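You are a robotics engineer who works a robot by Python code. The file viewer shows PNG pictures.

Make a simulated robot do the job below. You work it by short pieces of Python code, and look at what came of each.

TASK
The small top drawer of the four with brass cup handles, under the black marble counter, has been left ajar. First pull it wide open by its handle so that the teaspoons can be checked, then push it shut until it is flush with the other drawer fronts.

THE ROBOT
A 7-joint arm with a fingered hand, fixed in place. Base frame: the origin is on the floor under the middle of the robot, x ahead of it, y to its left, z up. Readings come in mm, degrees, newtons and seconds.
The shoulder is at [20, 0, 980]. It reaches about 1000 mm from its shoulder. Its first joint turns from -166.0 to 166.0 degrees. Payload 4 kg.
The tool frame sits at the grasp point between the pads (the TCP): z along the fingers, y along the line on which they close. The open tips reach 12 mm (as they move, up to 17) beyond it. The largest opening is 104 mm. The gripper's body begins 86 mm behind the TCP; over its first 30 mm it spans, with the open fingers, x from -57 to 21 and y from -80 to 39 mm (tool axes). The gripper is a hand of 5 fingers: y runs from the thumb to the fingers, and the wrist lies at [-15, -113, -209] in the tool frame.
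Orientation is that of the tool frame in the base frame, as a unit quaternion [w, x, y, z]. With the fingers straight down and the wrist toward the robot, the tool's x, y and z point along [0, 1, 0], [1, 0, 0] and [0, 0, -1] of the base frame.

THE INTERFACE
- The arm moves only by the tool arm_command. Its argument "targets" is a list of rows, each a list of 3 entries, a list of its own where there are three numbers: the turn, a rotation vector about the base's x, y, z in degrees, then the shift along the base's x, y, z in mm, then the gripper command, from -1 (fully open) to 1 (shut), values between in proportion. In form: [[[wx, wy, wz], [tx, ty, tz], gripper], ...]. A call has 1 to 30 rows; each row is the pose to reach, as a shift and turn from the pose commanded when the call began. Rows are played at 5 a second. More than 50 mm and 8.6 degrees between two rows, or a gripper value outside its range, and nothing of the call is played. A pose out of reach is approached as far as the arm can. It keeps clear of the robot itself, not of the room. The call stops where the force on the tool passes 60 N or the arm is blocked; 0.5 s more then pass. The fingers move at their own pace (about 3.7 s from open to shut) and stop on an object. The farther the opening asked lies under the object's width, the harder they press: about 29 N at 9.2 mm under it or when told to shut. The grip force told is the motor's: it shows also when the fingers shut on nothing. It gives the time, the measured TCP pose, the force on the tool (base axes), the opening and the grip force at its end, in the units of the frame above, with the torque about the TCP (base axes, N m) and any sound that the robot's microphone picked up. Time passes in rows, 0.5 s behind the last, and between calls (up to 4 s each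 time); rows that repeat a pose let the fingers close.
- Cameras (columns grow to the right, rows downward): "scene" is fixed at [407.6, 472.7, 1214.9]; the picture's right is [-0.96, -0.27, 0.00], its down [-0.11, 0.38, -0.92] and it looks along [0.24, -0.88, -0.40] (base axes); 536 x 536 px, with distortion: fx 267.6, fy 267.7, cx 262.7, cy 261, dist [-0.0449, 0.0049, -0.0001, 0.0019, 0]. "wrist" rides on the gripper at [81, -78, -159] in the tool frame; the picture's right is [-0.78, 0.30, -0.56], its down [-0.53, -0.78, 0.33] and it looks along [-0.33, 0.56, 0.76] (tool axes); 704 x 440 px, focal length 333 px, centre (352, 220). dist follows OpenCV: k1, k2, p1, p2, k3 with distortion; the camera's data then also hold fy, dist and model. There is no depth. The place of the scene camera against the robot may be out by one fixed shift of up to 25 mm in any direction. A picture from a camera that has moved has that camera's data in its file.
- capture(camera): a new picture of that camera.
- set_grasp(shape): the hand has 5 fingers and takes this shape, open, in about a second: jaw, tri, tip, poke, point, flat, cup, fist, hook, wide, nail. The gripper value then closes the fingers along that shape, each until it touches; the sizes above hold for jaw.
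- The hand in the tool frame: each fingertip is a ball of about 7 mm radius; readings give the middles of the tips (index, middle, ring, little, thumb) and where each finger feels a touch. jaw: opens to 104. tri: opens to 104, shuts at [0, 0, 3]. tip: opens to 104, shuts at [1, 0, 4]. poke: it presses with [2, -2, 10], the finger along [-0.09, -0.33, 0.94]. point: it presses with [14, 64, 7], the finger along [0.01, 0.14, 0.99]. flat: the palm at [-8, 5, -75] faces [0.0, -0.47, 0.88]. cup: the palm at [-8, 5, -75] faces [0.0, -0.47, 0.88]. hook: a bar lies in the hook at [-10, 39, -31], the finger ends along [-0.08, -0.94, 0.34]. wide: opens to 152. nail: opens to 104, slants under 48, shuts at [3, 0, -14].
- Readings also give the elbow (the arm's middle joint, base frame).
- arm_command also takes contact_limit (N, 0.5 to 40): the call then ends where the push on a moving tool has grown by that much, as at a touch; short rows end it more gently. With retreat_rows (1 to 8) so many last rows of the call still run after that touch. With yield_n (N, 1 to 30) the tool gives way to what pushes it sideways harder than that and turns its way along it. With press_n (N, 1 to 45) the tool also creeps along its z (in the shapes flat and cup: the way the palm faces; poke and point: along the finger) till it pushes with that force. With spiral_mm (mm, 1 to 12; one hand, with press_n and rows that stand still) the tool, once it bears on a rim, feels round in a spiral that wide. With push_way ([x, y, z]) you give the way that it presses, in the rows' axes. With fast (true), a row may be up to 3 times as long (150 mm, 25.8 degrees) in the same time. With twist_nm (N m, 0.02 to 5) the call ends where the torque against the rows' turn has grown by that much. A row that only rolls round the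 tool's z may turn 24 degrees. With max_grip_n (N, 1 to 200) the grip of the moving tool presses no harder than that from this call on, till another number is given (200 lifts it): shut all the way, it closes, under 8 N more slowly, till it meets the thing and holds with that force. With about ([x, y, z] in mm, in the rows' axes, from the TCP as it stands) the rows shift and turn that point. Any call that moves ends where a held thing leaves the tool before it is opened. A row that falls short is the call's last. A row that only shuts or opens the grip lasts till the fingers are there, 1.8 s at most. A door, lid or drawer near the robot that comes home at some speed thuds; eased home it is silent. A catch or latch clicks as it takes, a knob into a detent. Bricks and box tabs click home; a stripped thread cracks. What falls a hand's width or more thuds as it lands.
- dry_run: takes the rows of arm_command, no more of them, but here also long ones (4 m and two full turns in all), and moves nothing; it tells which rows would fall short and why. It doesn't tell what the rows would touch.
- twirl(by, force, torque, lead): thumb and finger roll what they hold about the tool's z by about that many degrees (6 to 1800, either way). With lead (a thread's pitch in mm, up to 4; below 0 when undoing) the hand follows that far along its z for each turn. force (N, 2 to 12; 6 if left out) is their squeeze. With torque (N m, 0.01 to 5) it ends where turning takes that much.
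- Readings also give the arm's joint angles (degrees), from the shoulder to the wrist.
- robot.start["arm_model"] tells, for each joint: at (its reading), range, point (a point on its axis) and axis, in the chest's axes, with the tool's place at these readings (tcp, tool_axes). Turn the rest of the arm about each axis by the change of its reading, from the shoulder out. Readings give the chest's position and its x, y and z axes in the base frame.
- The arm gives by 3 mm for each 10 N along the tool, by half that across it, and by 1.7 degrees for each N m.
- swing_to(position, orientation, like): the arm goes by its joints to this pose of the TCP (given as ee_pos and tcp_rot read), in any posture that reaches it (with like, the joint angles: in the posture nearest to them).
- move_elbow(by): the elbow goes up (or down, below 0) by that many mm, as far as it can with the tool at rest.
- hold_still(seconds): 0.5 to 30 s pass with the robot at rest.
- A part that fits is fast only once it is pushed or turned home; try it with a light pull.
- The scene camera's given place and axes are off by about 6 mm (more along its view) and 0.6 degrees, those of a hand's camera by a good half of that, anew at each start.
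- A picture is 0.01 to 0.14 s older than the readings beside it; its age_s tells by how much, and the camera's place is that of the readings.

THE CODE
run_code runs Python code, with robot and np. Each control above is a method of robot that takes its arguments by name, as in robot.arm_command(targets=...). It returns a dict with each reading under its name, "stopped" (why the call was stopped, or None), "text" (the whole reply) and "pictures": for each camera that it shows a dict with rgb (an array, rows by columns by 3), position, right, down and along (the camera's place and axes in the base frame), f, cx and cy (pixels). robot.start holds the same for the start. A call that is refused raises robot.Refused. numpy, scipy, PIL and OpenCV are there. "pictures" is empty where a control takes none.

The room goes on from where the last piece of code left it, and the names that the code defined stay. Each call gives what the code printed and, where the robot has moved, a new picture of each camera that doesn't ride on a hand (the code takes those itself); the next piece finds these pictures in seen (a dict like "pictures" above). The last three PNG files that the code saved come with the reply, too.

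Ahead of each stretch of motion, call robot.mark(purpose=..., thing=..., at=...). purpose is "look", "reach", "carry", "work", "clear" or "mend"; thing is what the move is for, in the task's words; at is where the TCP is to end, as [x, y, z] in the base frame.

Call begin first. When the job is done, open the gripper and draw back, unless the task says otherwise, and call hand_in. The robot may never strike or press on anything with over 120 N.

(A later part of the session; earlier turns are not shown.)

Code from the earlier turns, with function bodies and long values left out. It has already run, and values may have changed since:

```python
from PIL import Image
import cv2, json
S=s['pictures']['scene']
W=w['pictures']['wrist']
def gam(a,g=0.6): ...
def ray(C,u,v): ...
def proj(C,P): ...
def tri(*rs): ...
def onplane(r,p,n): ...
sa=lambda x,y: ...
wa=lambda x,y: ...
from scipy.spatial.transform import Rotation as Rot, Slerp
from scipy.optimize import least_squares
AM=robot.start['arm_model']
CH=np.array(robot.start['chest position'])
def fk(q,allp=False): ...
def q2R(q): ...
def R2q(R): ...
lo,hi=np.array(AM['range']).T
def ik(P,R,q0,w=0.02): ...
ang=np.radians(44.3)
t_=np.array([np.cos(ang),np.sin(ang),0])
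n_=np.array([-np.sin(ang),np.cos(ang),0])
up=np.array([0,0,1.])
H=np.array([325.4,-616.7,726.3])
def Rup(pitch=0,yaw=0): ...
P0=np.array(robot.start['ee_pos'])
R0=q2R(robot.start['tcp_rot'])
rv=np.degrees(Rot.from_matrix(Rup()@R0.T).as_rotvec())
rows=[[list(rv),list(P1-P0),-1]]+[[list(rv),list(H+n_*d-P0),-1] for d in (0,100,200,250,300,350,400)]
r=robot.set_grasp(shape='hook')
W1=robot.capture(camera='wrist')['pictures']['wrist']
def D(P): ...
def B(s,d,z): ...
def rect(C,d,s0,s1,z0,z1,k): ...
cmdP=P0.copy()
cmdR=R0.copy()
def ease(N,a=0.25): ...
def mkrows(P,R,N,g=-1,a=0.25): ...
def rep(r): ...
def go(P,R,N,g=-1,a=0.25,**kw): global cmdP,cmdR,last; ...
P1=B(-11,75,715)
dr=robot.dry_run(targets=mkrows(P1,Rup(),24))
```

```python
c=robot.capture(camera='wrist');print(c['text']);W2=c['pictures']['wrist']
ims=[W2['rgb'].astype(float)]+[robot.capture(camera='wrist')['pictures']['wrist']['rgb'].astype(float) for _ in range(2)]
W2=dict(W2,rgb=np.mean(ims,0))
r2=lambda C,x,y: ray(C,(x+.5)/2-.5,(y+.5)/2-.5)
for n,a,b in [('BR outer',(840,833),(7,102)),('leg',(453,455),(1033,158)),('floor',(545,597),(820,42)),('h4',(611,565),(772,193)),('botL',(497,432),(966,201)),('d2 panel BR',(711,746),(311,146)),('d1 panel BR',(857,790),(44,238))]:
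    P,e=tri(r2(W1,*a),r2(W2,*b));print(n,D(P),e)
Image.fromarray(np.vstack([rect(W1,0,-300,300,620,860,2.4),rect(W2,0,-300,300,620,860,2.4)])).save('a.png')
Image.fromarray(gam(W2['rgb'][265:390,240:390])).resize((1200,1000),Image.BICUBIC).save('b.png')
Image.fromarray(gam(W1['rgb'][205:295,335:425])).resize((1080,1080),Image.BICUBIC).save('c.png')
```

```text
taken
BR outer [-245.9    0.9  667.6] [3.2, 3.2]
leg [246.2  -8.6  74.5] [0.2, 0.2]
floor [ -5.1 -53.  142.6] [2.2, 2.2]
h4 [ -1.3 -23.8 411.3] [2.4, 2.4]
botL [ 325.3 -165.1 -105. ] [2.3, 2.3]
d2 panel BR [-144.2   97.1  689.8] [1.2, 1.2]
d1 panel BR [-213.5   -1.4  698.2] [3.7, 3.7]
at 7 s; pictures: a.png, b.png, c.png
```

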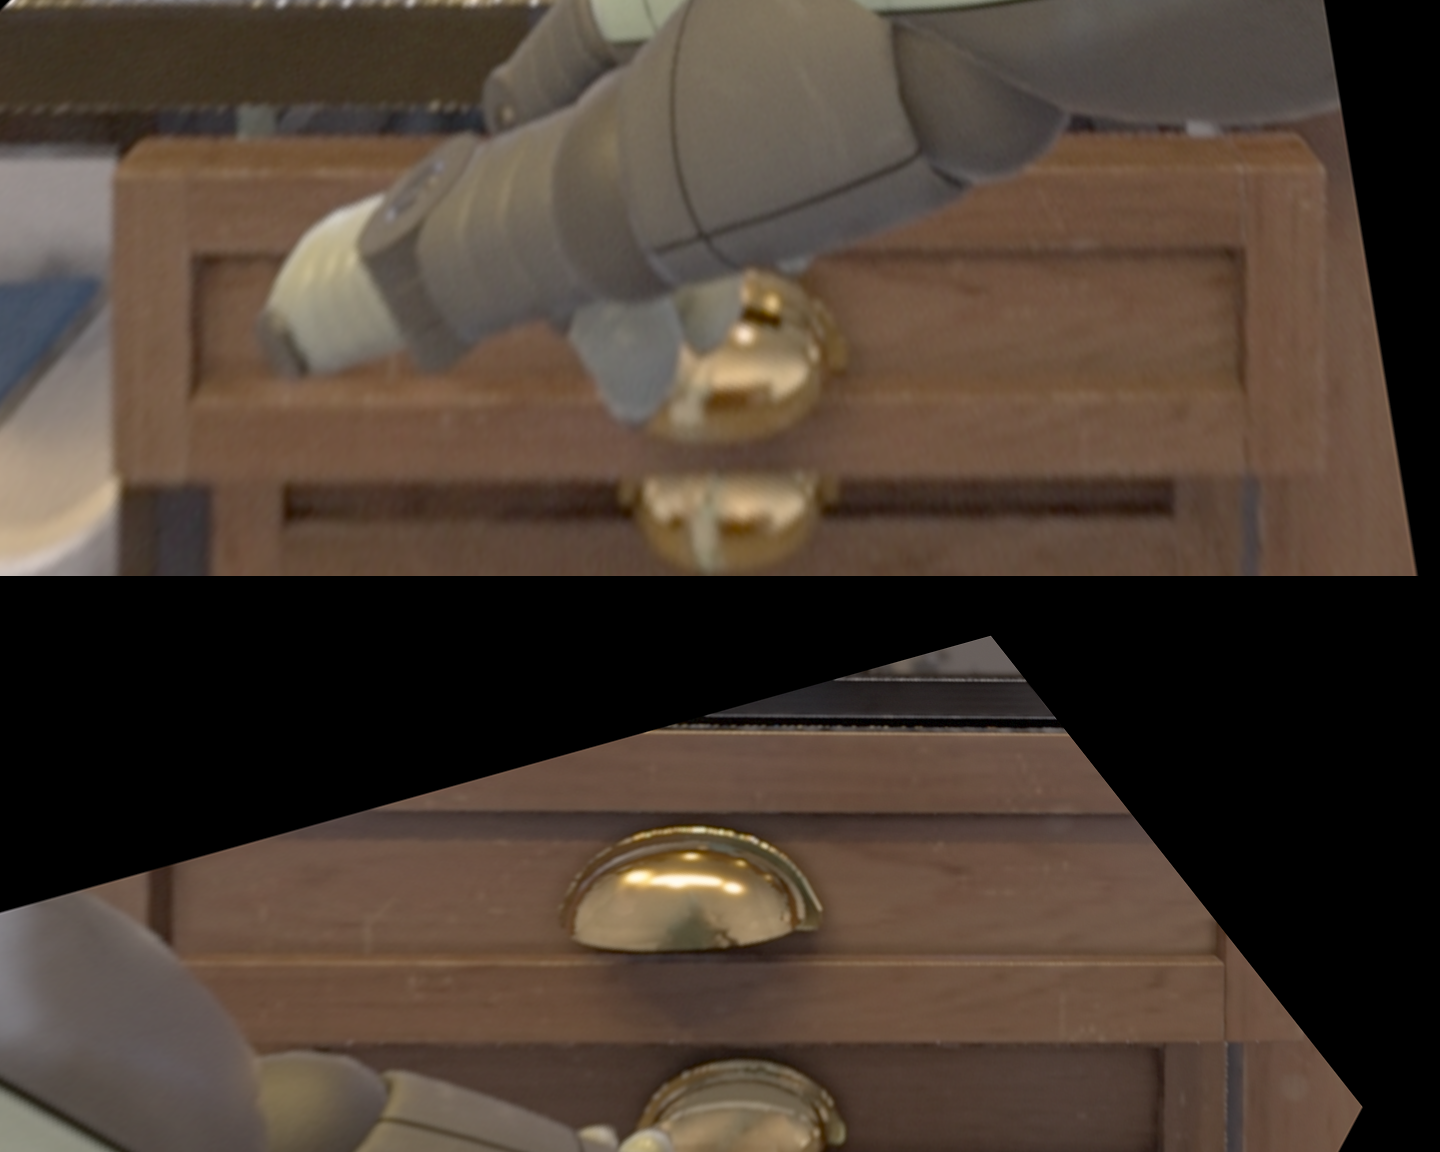

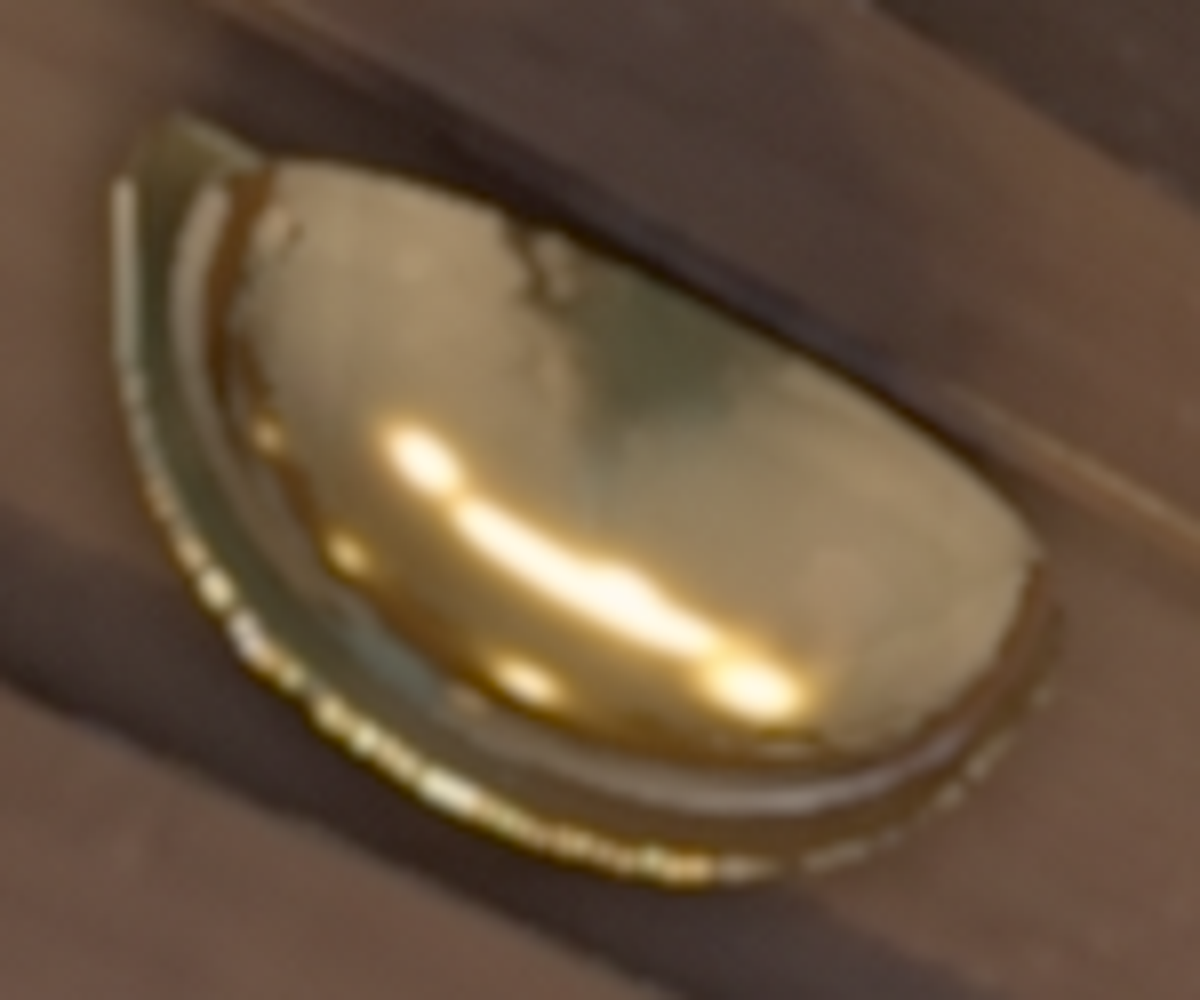

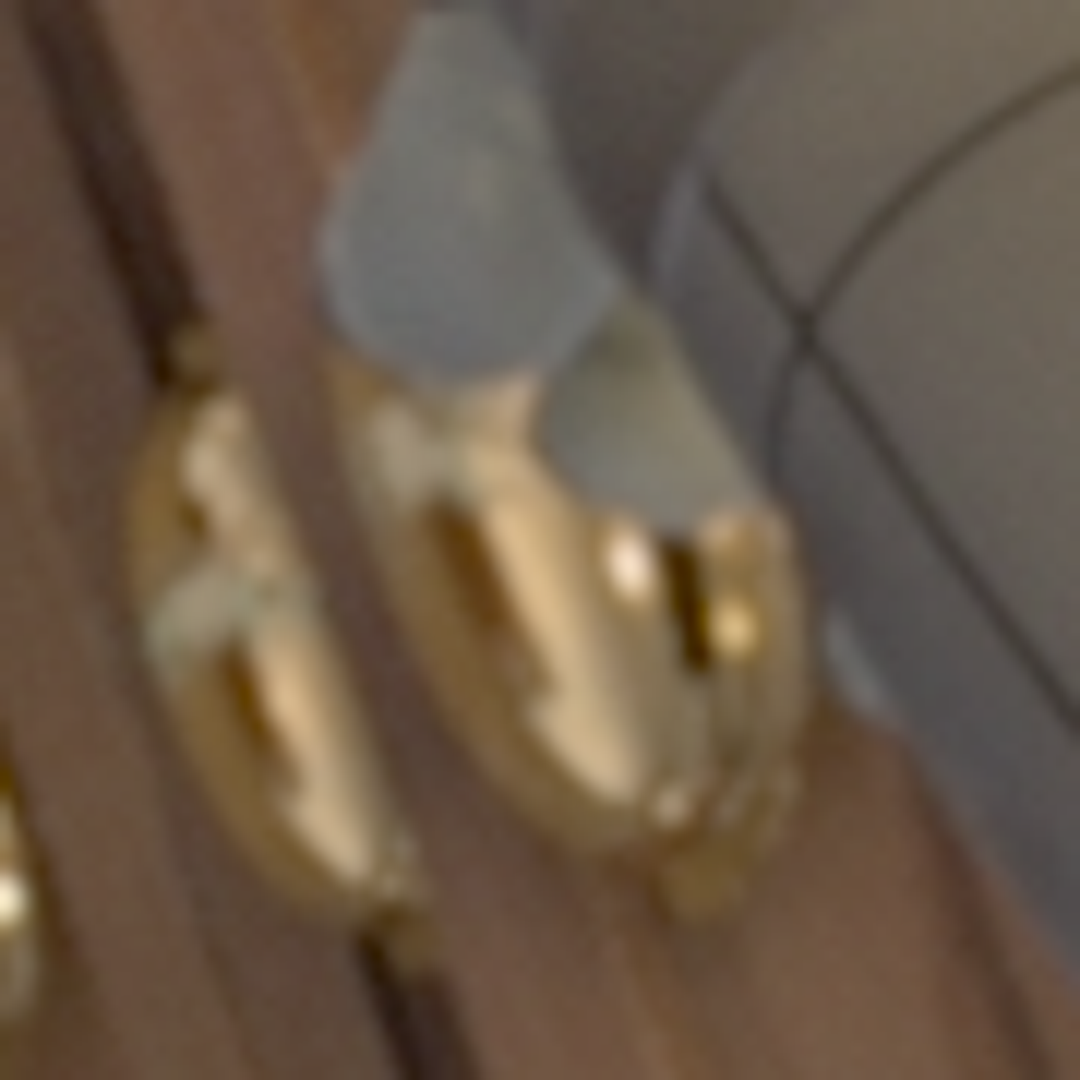

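```python
def overlay(C,r,box,k):
    P=np.array(r['ee_pos']);R=q2R(r['tcp_rot'])
    x0,y0,x1,y1=box
    im=cv2.resize(gam(C['rgb'][y0:y1,x0:x1]),None,fx=k,fy=k,interpolation=cv2.INTER_CUBIC)
    for f in r['fingertips']:
        X=P+R@np.array(f);uv=proj(C,X)[0];rad=7*C['f']/((X-C['position'])@C['along'])
        cv2.circle(im,(int((uv[0]-x0+.5)*k),int((uv[1]-y0+.5)*k)),int(rad*k),(255,0,0),1)
    return im
Image.fromarray(overlay(W,robot.start,(270,160,470,440),4)).save('a.png')
Image.fromarray(np.hstack([overlay(W1,r,(320,110,440,280),6),overlay(W2,last,(320,110,440,280),6)])).save('b.png')
for C,rr in ((W,robot.start),(W1,r),(W2,last)):
    R=q2R(rr['tcp_rot']);print(R.T@(C['position']-rr['ee_pos']),R.T@C['along']*100,D(C['position']))
```

```text
[  80.6  -78.4 -161.2] [-33.5  55.6  76.1] [ -30.1  336.  1076.9]
[  80.6  -78.4 -161.2] [-33.5  55.5  76.1] [ -30.1  336.  1076.9]
[  81.4  -77.9 -158.6] [-33.5  55.7  76. ] [-92.5 234.5 794.3]
at 7 s; pictures: a.png, b.png
```

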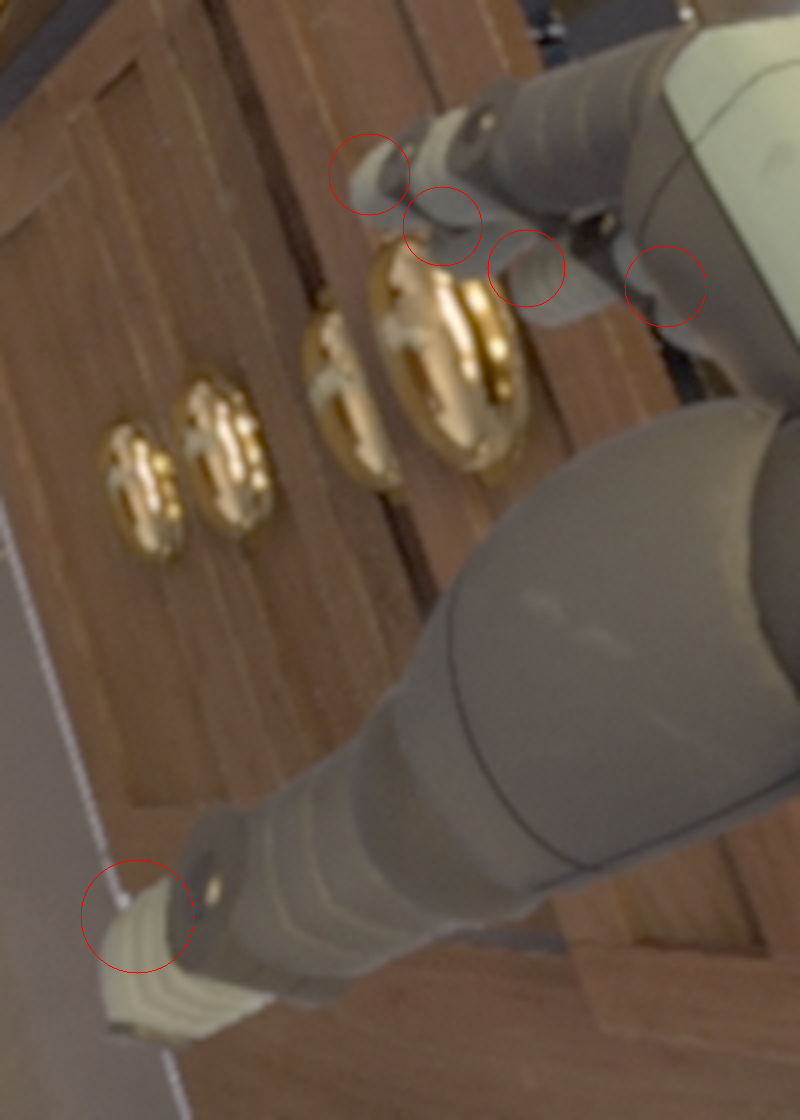

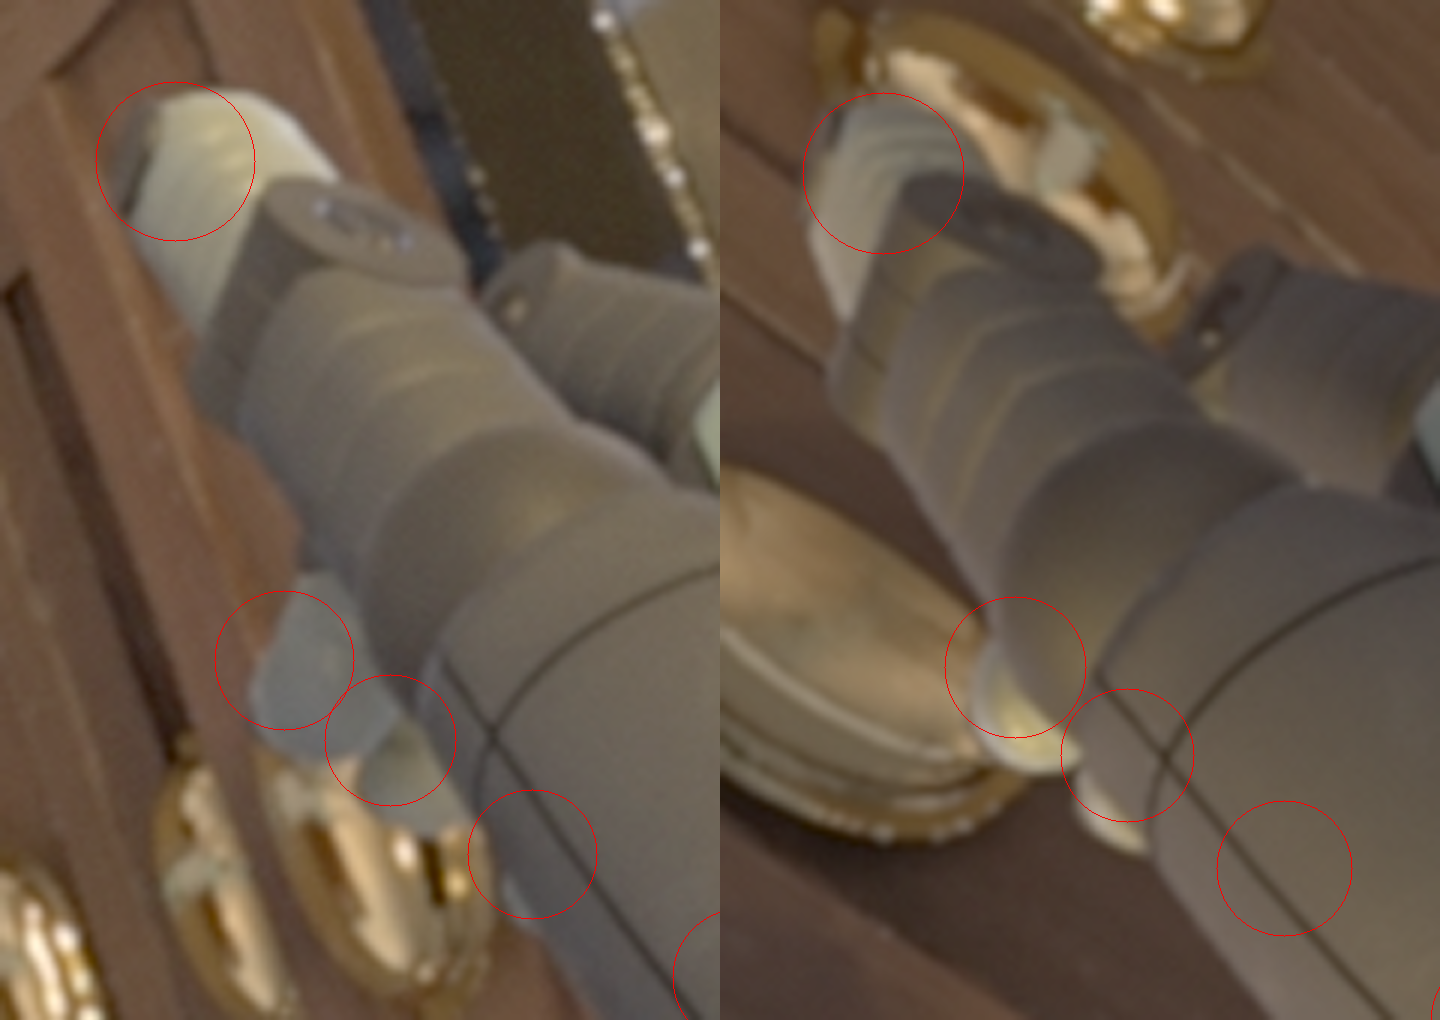

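```python
Rh=Rup(-10); mid=np.array([-10.6,36.9,-9.7])
def tcp_for(s,d,z,R=Rh,f=mid): return B(s,d,z)-R@f
rv=np.degrees(Rot.from_matrix(Rh@cmdR.T).as_rotvec())
rows=[[list(rv),list(tcp_for(4,d,z)-cmdP),-1] for d,z in ((14,698),(14,724),(150,724),(250,724),(300,724),(350,724),(400,724))]
dr=robot.dry_run(targets=rows);print(dr['text'])
if dr['text'].startswith('every row'):
    P=tcp_for(4,24,697)
    robot.mark(purpose='reach',thing='brass cup handle of the small top drawer',at=list(tcp_for(4,14,724)))
    go(P,Rh,7,a=0.4)
    W3=robot.capture(camera='wrist')['pictures']['wrist'];r3=last
    Image.fromarray(overlay(W3,last,(0,0,704,440),2)).save('b.png')
```

```text
every row is in reach
fingertips at the last pose, as now bent (base frame): [[31.0, -336.0, 728.0], [48.0, -328.0, 725.0], [56.0, -310.0, 730.0], [58.0, -285.0, 737.0], [-15.0, -348.0, 709.0]]
t: 8.7
ee_pos: [304.3, -605.4, 737.5]
tcp_rot: [-0.29, 0.243, -0.595, 0.709]
contact_force: [-0.2, 0.0, -0.3]
wrist_torque: [0.0, 0.01, -0.03]
opening: 39.8
grasp_force: 0.1
shape: hook
fingertips: [[8.0, 33.4, -15.4], [-10.6, 36.9, -9.7], [-28.4, 31.3, -16.5], [-47.0, 20.2, -30.8], [48.6, 48.7, -41.4]]
joint angles: [60.7, 61.2, -14.3, 100.6, -32.9, -51.6, -156.5]
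elbow: [183.1, -290.0, 1163.8]
joints allow a turn about the tool's z of: [360.0, -60.0]
chest position: [-0.3, -0.5, 980.3]
chest axes: [[1.0, 0.0, 0.0], [0.0, 1.0, 0.0], [0.0, 0.0, 1.0]]
TCP sdz [ -7.2  22.8 737.5] F sdz [-0.1  0.1 -0.3] stopped None
tips sdz [array([-15.2,  32.2, 701.9]), array([  3.4,  26. , 699.5]), array([ 21.2,  33.7, 703.8]), array([ 39.7,  49.8, 712.3]), array([-55.9,  55. , 682.3])]
at 9 s; pictures: scene, b.png
```

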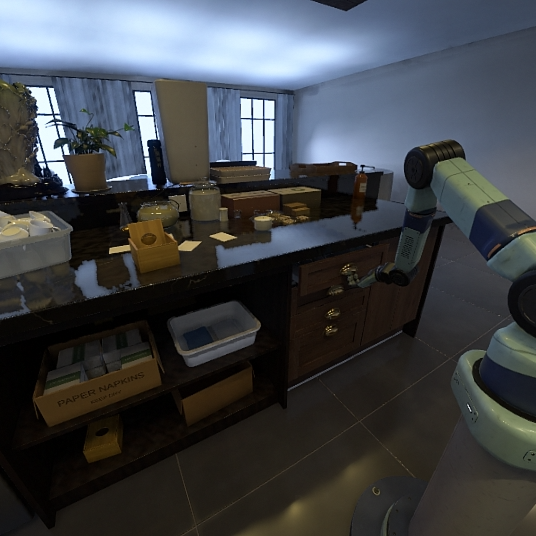

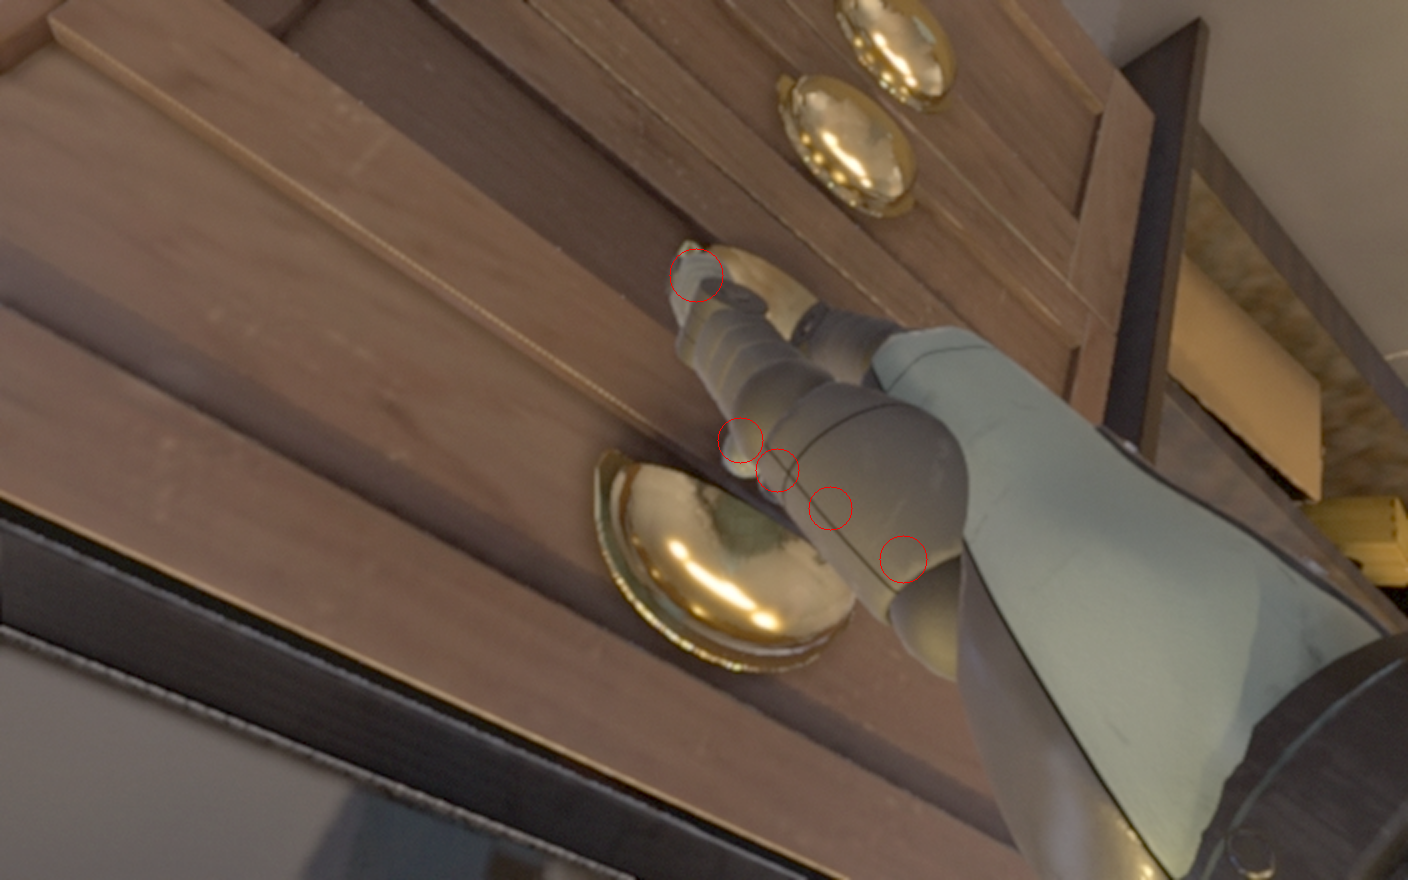

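```python
W3=robot.capture(camera='wrist')['pictures']['wrist'];print(D(W3['position']))
Image.fromarray(np.hstack([rect(C,7,-70,70,640,820,3.4) for C in (W1,W2,W3)])).save('a.png')
from scipy.ndimage import gaussian_filter1d
for d in (0,3,5,7,9,11,14):
    pr=[gaussian_filter1d(rect(C,d,-130,-70,655,800,4).astype(float).mean((1,2)),3,order=1) for C in (W1,W2,W3)]
    def sh(a,b): c=np.correlate(a,b,'full');return (c.argmax()-len(a)+1)/4
    print(d,[(sh(pr[i][100:250],pr[1][100:250]),sh(pr[i][330:],pr[1][330:])) for i in (0,2)])
print(D(tri(r2(W2,44,238),r2(W3,52,17))[0]),D(tri(r2(W2,526,559),r2(W3,612,450))[0]))
```

```text
[-88.5 191.5 787.2]
0 [(np.float64(5.5), np.float64(5.0)), (np.float64(-0.75), np.float64(-0.25))]
3 [(np.float64(3.0), np.float64(2.75)), (np.float64(-0.75), np.float64(-0.5))]
5 [(np.float64(1.5), np.float64(1.5)), (np.float64(-0.75), np.float64(-0.5))]
7 [(np.float64(-0.25), np.float64(0.0)), (np.float64(-0.75), np.float64(-0.75))]
9 [(np.float64(-1.75), np.float64(-1.5)), (np.float64(-0.75), np.float64(-0.75))]
11 [(np.float64(-3.5), np.float64(-2.75)), (np.float64(-0.75), np.float64(-1.0))]
14 [(np.float64(-5.75), np.float64(-5.0)), (np.float64(-0.5), np.float64(-1.0))]
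[-205.1    7.   701.8] [-37.  -10.1 709.7]
at 9 s; pictures: a.png
```

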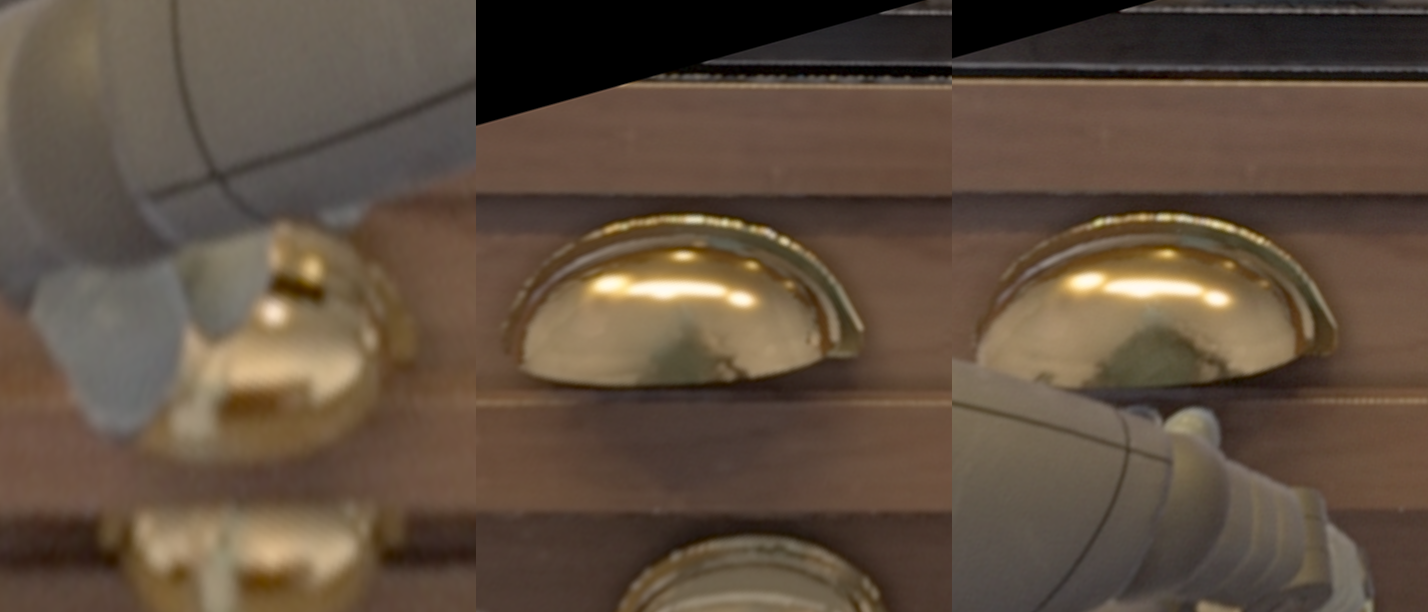

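```python
go(cmdP-n_*15+t_*0.5,Rh,6,a=0.1,contact_limit=2.0)
W4=robot.capture(camera='wrist')['pictures']['wrist']
Image.fromarray(np.hstack([rect(C,7,-70,70,640,820,4) for C in (W3,W4)])).save('a.png')
```

```text
t: 10.4
ee_pos: [311.5, -613.6, 736.3]
tcp_rot: [-0.29, 0.244, -0.596, 0.708]
contact_force: [-1.8, 0.6, 0.3]
wrist_torque: [0.03, -0.01, 0.12]
opening: 39.9
grasp_force: 0.0
shape: hook
fingertips: [[8.0, 33.4, -15.4], [-10.6, 36.9, -9.7], [-28.4, 31.3, -16.5], [-46.8, 20.7, -29.9], [48.6, 48.7, -41.4]]
touch: [-, -, -, [-49.9, 17.4, -23.9], -]
joint angles: [60.5, 61.6, -14.3, 99.0, -33.2, -50.6, -155.7]
elbow: [188.8, -290.2, 1161.0]
joints allow a turn about the tool's z of: [360.0, -60.0]
chest position: [-0.3, -0.5, 980.3]
chest axes: [[1.0, 0.0, 0.0], [0.0, 1.0, 0.0], [0.0, 0.0, 1.0]]
stopped in row 6: the force on the tool changed by as much as was asked; the commanded pose now lies on the row's line, as far along as the tool got
TCP sdz [ -7.8  11.9 736.3] F sdz [-0.9  1.7  0.3] stopped stopped in row 6: the force on the tool changed by as much as was asked; the commanded pose now lies on the row's line, as far along as the tool got
tips sdz [array([-15.8,  21.4, 700.8]), array([  2.8,  15.2, 698.3]), array([ 20.6,  23. , 702.6]), array([ 38.9,  38.1, 710.8]), array([-56.5,  44.2, 681.2])]
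at 10 s; pictures: scene, a.png
```

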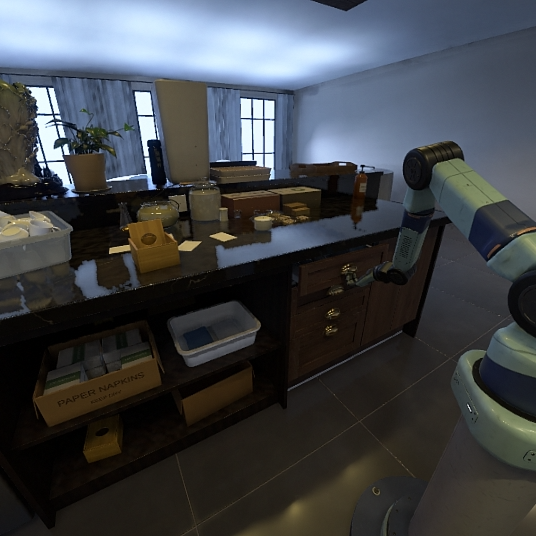

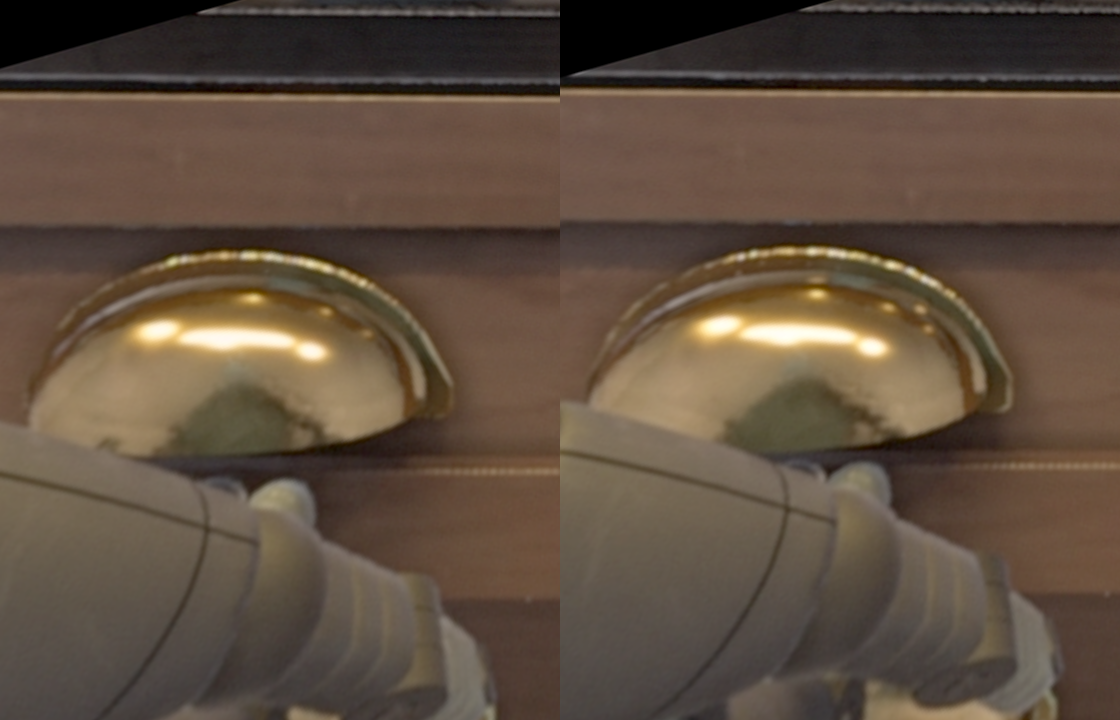

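```python
r4=last
r=robot.hold_still(seconds=0.5);rep(r)
for rr in (r4,r):
    P=np.array(rr['ee_pos']);R=q2R(rr['tcp_rot']);print(rr.get('touch'))
    for x in rr.get('touch',[]) or []:
        if x is not None and not isinstance(x,str): print(D(P+R@np.array(x)))
S2=robot.capture(camera='scene')['pictures']['scene']
S2=dict(S2,rgb=np.mean([robot.capture(camera='scene')['pictures']['scene']['rgb'].astype(float) for _ in range(4)],0))
Image.fromarray(gam(S2['rgb'][250:305,325:395],0.5)).resize((1260,990),Image.BICUBIC).save('a.png')
# plan view of the rim from the first wrist picture
ss,dd=np.meshgrid(np.arange(70,-70,-1/6),np.arange(-50,60,1/6))
Pp=H*[1,1,0]+up*717+ss[...,None]*t_+dd[...,None]*n_
uv=proj(W,Pp.reshape(-1,3)).reshape(*ss.shape,2).astype(np.float32)
im=cv2.remap(gam(W['rgb']),uv[...,0],uv[...,1],cv2.INTER_CUBIC);im[::60]=255;im[:,::60]=255
Image.fromarray(im).save('b.png')
```

```text
t: 10.9
ee_pos: [312.1, -612.6, 735.1]
tcp_rot: [-0.289, 0.243, -0.596, 0.709]
contact_force: [0.6, 1.0, 0.3]
mean force: [0.13, -0.12, 0.01]
wrist_torque: [0.01, -0.03, 0.03]
opening: 39.9
grasp_force: 0.1
shape: hook
fingertips: [[8.0, 33.4, -15.4], [-10.6, 36.9, -9.7], [-28.4, 31.3, -16.5], [-46.5, 22.0, -29.7], [48.6, 48.7, -41.4]]
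joint angles: [60.3, 61.6, -14.3, 99.1, -32.9, -50.6, -155.9]
elbow: [186.2, -291.4, 1162.4]
chest position: [-0.3, -0.5, 980.3]
chest axes: [[1.0, 0.0, 0.0], [0.0, 1.0, 0.0], [0.0, 0.0, 1.0]]
TCP sdz [ -6.7  12.2 735.1] F sdz [1.1 0.3 0.3] stopped None
tips sdz [array([-14.7,  21.6, 699.6]), array([  3.9,  15.4, 697.1]), array([ 21.7,  23.1, 701.4]), array([ 39.8,  37.7, 708.3]), array([-55.3,  44.6, 680. ])]
[None, None, None, [-49.9, 17.4, -23.9], None]
[ 42.   32.7 715.1]
None
at 11 s; pictures: scene, a.png, b.png
```

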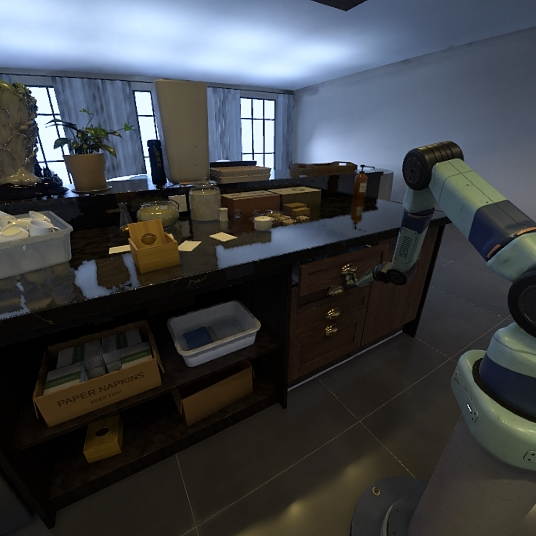

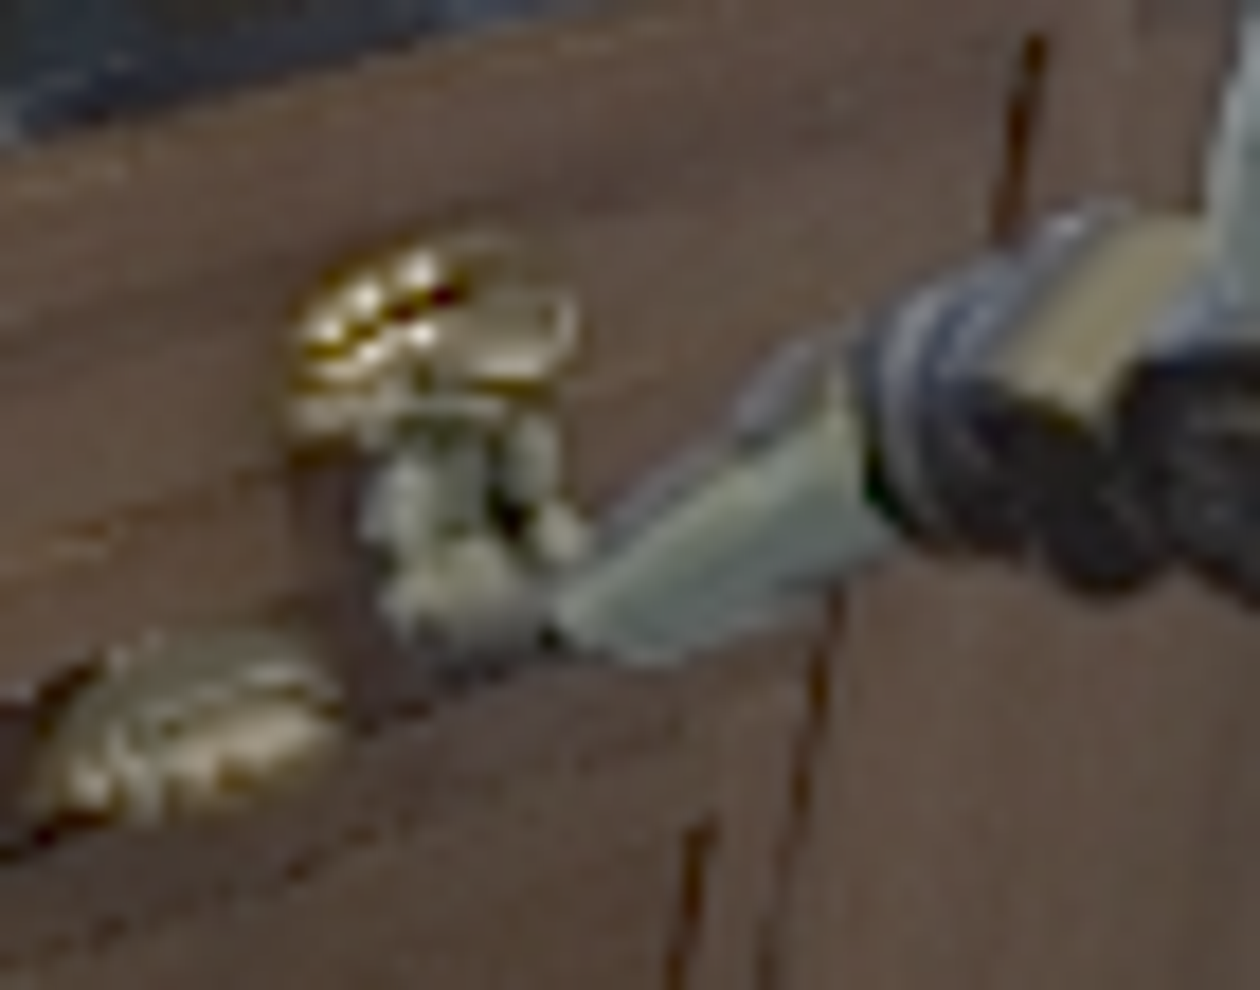

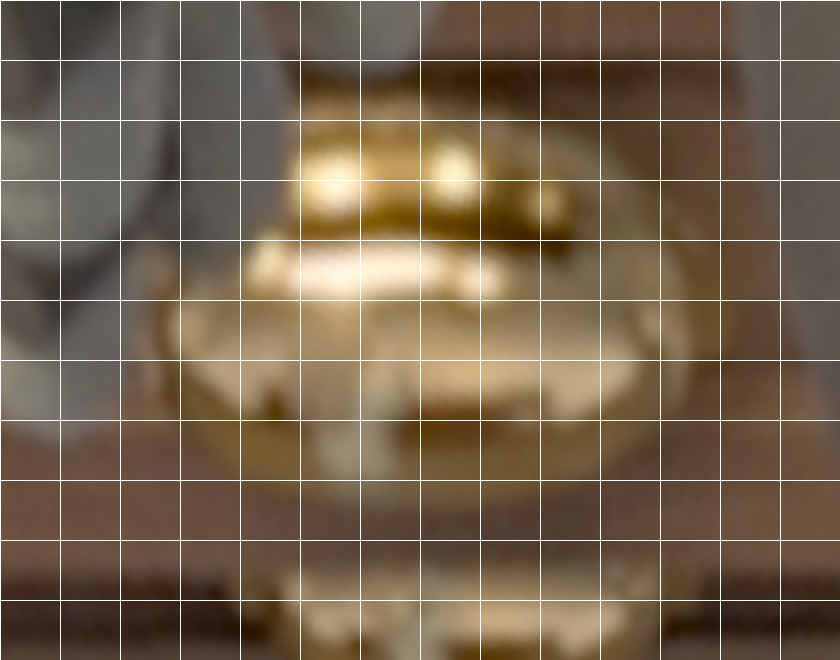

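```python
cmdP=np.array(r['ee_pos']);cmdR=q2R(r['tcp_rot']);last=r
def rotv(ax,a): return Rot.from_rotvec(np.array(ax)*np.radians(a)).as_matrix()
# little-finger side (+s) down and outward
Rk=rotv(up,8)@rotv(n_,15)@cmdR
m0=D(cmdP+cmdR@mid)
rvk=np.degrees(Rot.from_matrix(Rk@cmdR.T).as_rotvec())
rows=[]
for k,h in zip([.2,.5,.8,1,1,1,1,1],[1,3,6,10,15,20,24,26]):
    R=Rot.from_rotvec(np.radians(rvk*k)).as_matrix()@cmdR
    P=tcp_for(m0[0]+k,m0[1]-1.5*k,m0[2]+h,R)
    rows.append([list(rvk*k),list(P-cmdP),-1])
    print([D(P+R@np.array(f)) for f in r['fingertips']])
Pk=P
dr=robot.dry_run(targets=rows+[[list(rvk),list(Pk-cmdP+n_*x),-1] for x in (100,200,250,300,350,400)]);print(dr['text'])
if dr['text'].startswith('every row'):
    robot.mark(purpose='reach',thing='brass cup handle of the small top drawer',at=list(Pk))
    r=robot.arm_command(targets=rows,contact_limit=7);rep(r);last=r
    if r['stopped']: cmdP=np.array(r['ee_pos']);cmdR=q2R(r['tcp_rot'])
    else: cmdP=Pk;cmdR=Rk
    W5=robot.capture(camera='wrist')['pictures']['wrist']
    Image.fromarray(overlay(W5,last,(0,0,704,440),2)).save('b.png')
```

```text
[array([-14.5,  20.8, 701.5]), array([  4.1,  15.1, 698.1]), array([ 21.9,  23.3, 701.5]), array([ 39.9,  38.5, 707.4]), array([-56.7,  42.6, 684. ])]
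[array([-14.1,  19.6, 704.9]), array([  4.4,  14.7, 700.1]), array([ 22.1,  23.6, 702. ]), array([ 39.8,  39.6, 706.4]), array([-58.4,  39.5, 690.8])]
[array([-13.5,  18.5, 709.3]), array([  4.7,  14.2, 703.1]), array([ 22.1,  23.9, 703.6]), array([ 39.4,  40.6, 706.5]), array([-59.6,  36.3, 698.6])]
[array([-13.1,  17.7, 714.3]), array([  4.9,  13.9, 707.1]), array([ 22. ,  24.1, 706.7]), array([ 39. ,  41.3, 708.7]), array([-60.1,  34.2, 705.9])]
[array([-13.1,  17.7, 719.3]), array([  4.9,  13.9, 712.1]), array([ 22. ,  24.1, 711.7]), array([ 39. ,  41.3, 713.7]), array([-60.1,  34.2, 710.9])]
[array([-13.1,  17.7, 724.3]), array([  4.9,  13.9, 717.1]), array([ 22. ,  24.1, 716.7]), array([ 39. ,  41.3, 718.7]), array([-60.1,  34.2, 715.9])]
[array([-13.1,  17.7, 728.3]), array([  4.9,  13.9, 721.1]), array([ 22. ,  24.1, 720.7]), array([ 39. ,  41.3, 722.7]), array([-60.1,  34.2, 719.9])]
[array([-13.1,  17.7, 730.3]), array([  4.9,  13.9, 723.1]), array([ 22. ,  24.1, 722.7]), array([ 39. ,  41.3, 724.7]), array([-60.1,  34.2, 721.9])]
would fall short: row 13, 14 (row 13: joint 6, 7 at its end (1 is at the shoulder); short by 21.0 mm and 0.0 degrees; another posture of the arm reaches the last pose)
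fingertips at the last pose, as now bent (base frame): [[24.0, -326.0, 732.0], [39.0, -317.0, 724.0], [45.0, -298.0, 724.0], [45.0, -273.0, 726.0], [-22.0, -347.0, 724.0]]
at 11 s; pictures: scene
```

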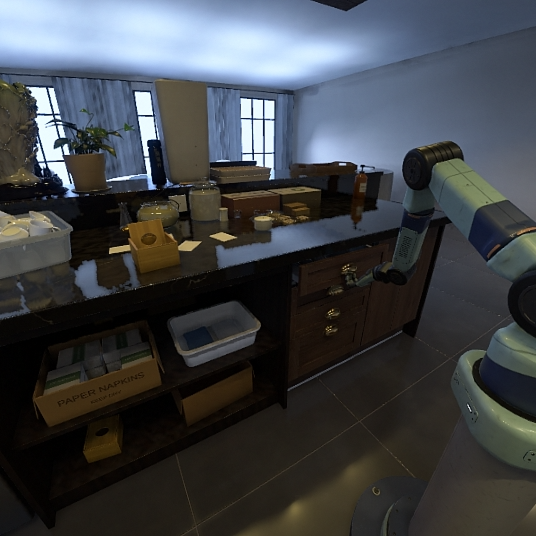

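```python
def ins(yaw,roll,pitch=0):
    Rk=rotv(up,yaw)@rotv(n_,roll)@rotv(t_,pitch)@cmdR
    rvk=np.degrees(Rot.from_matrix(Rk@cmdR.T).as_rotvec());rows=[]
    for k,h in zip([.2,.5,.8,1,1,1,1,1],[.5,2,5,9,14,19,23,26]):
        R=Rot.from_rotvec(np.radians(rvk*k)).as_matrix()@cmdR
        P=tcp_for(m0[0]+k,m0[1]-1.5*k,m0[2]+h,R)
        rows.append([list(rvk*k),list(P-cmdP),-1])
    return rows,P,Rk
for y,ro,pi in ((8,10,0),(8,6,0),(8,3,0),(8,0,0),(8,8,4)):
    rows,Pk,Rk=ins(y,ro,pi)
    print(y,ro,pi,[D(Pk+Rk@np.array(f)) for f in r['fingertips']])
    print(robot.dry_run(targets=rows+[[rows[-1][0],list(Pk-cmdP+n_*x),-1] for x in (100,200,300,325,350,375,400)])['text'].split('\n')[0])
```

```text
8 10 0 [array([-13.6,  17.6, 728.7]), array([  4.9,  13.9, 723.1]), array([ 22. ,  24.1, 724.3]), array([ 38.8,  41.2, 727.9]), array([-59.8,  34.3, 716.6])]
would fall short: row 13, 14, 15 (row 13: joint 6, 7 at its end (1 is at the shoulder); short by 9.0 mm and 0.0 degrees; another posture of the arm reaches the last pose)
8 6 0 [array([-14. ,  17.5, 727.5]), array([  4.9,  13.9, 723.1]), array([ 21.8,  24.1, 725.5]), array([ 38.3,  41.2, 730.5]), array([-59.2,  34.4, 712.3])]
would fall short: row 14, 15 (row 14: joint 6, 7 at its end (1 is at the shoulder); short by 22.0 mm and 0.0 degrees; another posture of the arm reaches the last pose)
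8 3 0 [array([-14.2,  17.5, 726.5]), array([  4.9,  13.9, 723.1]), array([ 21.7,  24.1, 726.5]), array([ 37.9,  41.1, 732.4]), array([-58.6,  34.4, 709.1])]
would fall short: row 14, 15 (row 14: joint 6, 7 at its end (1 is at the shoulder); short by 13.0 mm and 0.0 degrees; another posture of the arm reaches the last pose)
8 0 0 [array([-14.3,  17.5, 725.6]), array([  4.9,  13.9, 723.1]), array([ 21.5,  24. , 727.4]), array([ 37.4,  41. , 734.3]), array([-57.8,  34.6, 706. ])]
would fall short: row 15 (row 15: joint 6, 7 at its end (1 is at the shoulder); short by 27.0 mm and 0.0 degrees; another posture of the arm reaches the last pose)
8 8 4 [array([-13.7,  17.4, 728.5]), array([  4.9,  13.9, 723.1]), array([ 22. ,  23.8, 725.4]), array([ 38.9,  40.4, 730.7]), array([-59.4,  35.5, 716.5])]
would fall short: row 14, 15 (row 14: joint 6, 7 at its end (1 is at the shoulder); short by 6.0 mm and 0.0 degrees; another posture of the arm reaches the last pose)
at 11 s; pictures: scene
```

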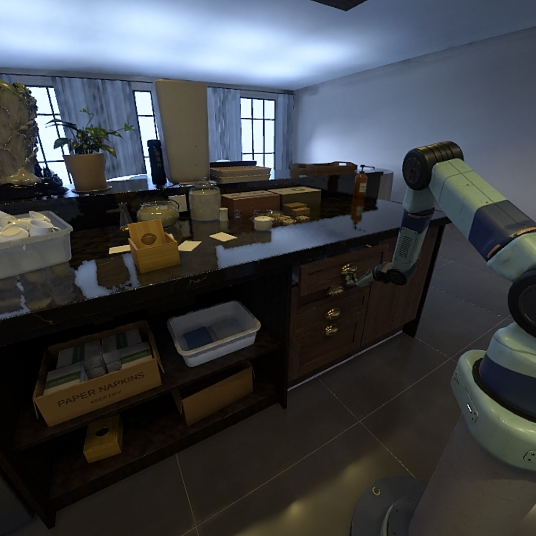

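```python
rows,Pk,Rk=ins(8,6)
rows[-2][1][2]+=1; rows[-1][1][2]+=2; Pk=Pk+up*2
robot.mark(purpose='reach',thing='brass cup handle of the small top drawer',at=list(Pk))
r=robot.arm_command(targets=rows,contact_limit=7);rep(r);last=r
def touches(rr):
    P=np.array(rr['ee_pos']);R=q2R(rr['tcp_rot'])
    print('touch sdz',[None if x is None else D(P+R@np.array(x)) for x in (rr.get('touch') or [])])
touches(r)
if r['stopped']: cmdP=np.array(r['ee_pos']);cmdR=q2R(r['tcp_rot'])
else: cmdP=Pk;cmdR=Rk
W5=robot.capture(camera='wrist')['pictures']['wrist']
Image.fromarray(overlay(W5,last,(0,0,704,440),2)).save('b.png')
```

```text
t: 13.4
ee_pos: [318.1, -610.0, 761.2]
tcp_rot: [-0.306, 0.318, -0.556, 0.704]
contact_force: [1.2, -1.7, -6.2]
wrist_torque: [-0.07, -0.14, -0.08]
opening: 40.0
grasp_force: 0.1
shape: hook
fingertips: [[8.1, 35.2, -16.5], [-10.6, 36.9, -9.7], [-27.7, 31.4, -15.4], [-45.0, 22.4, -30.2], [48.6, 48.7, -41.4]]
touch: [[11.6, 31.4, -8.7], -, [-28.3, 40.2, -24.2], -, -]
joint angles: [59.8, 59.5, -17.4, 98.9, -40.6, -52.8, -157.5]
elbow: [184.4, -281.7, 1174.5]
joints allow a turn about the tool's z of: [360.0, -60.0]
chest position: [-0.2, -0.6, 980.3]
chest axes: [[1.0, 0.0, -0.0001], [0.0, 1.0, 0.0002], [0.0001, -0.0002, 1.0]]
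stopped in row 8: the force on the tool changed by as much as was asked; the commanded pose now lies on the row's line, as far along as the tool got
TCP sdz [ -0.5   9.9 761.2] F sdz [-0.3 -2.1 -6.2] stopped stopped in row 8: the force on the tool changed by as much as was asked; the commanded pose now lies on the row's line, as far along as the tool got
tips sdz [array([-13.9,  18. , 724.7]), array([  5.4,  13.6, 722.2]), array([ 21.9,  22.6, 724.8]), array([ 37.4,  41. , 729. ]), array([-58.7,  34.2, 711.4])]
touch sdz [array([-15.8,  10.7, 730.2]), None, array([ 20.4,  29.5, 714.5]), None, None]
at 13 s; pictures: scene, b.png
```

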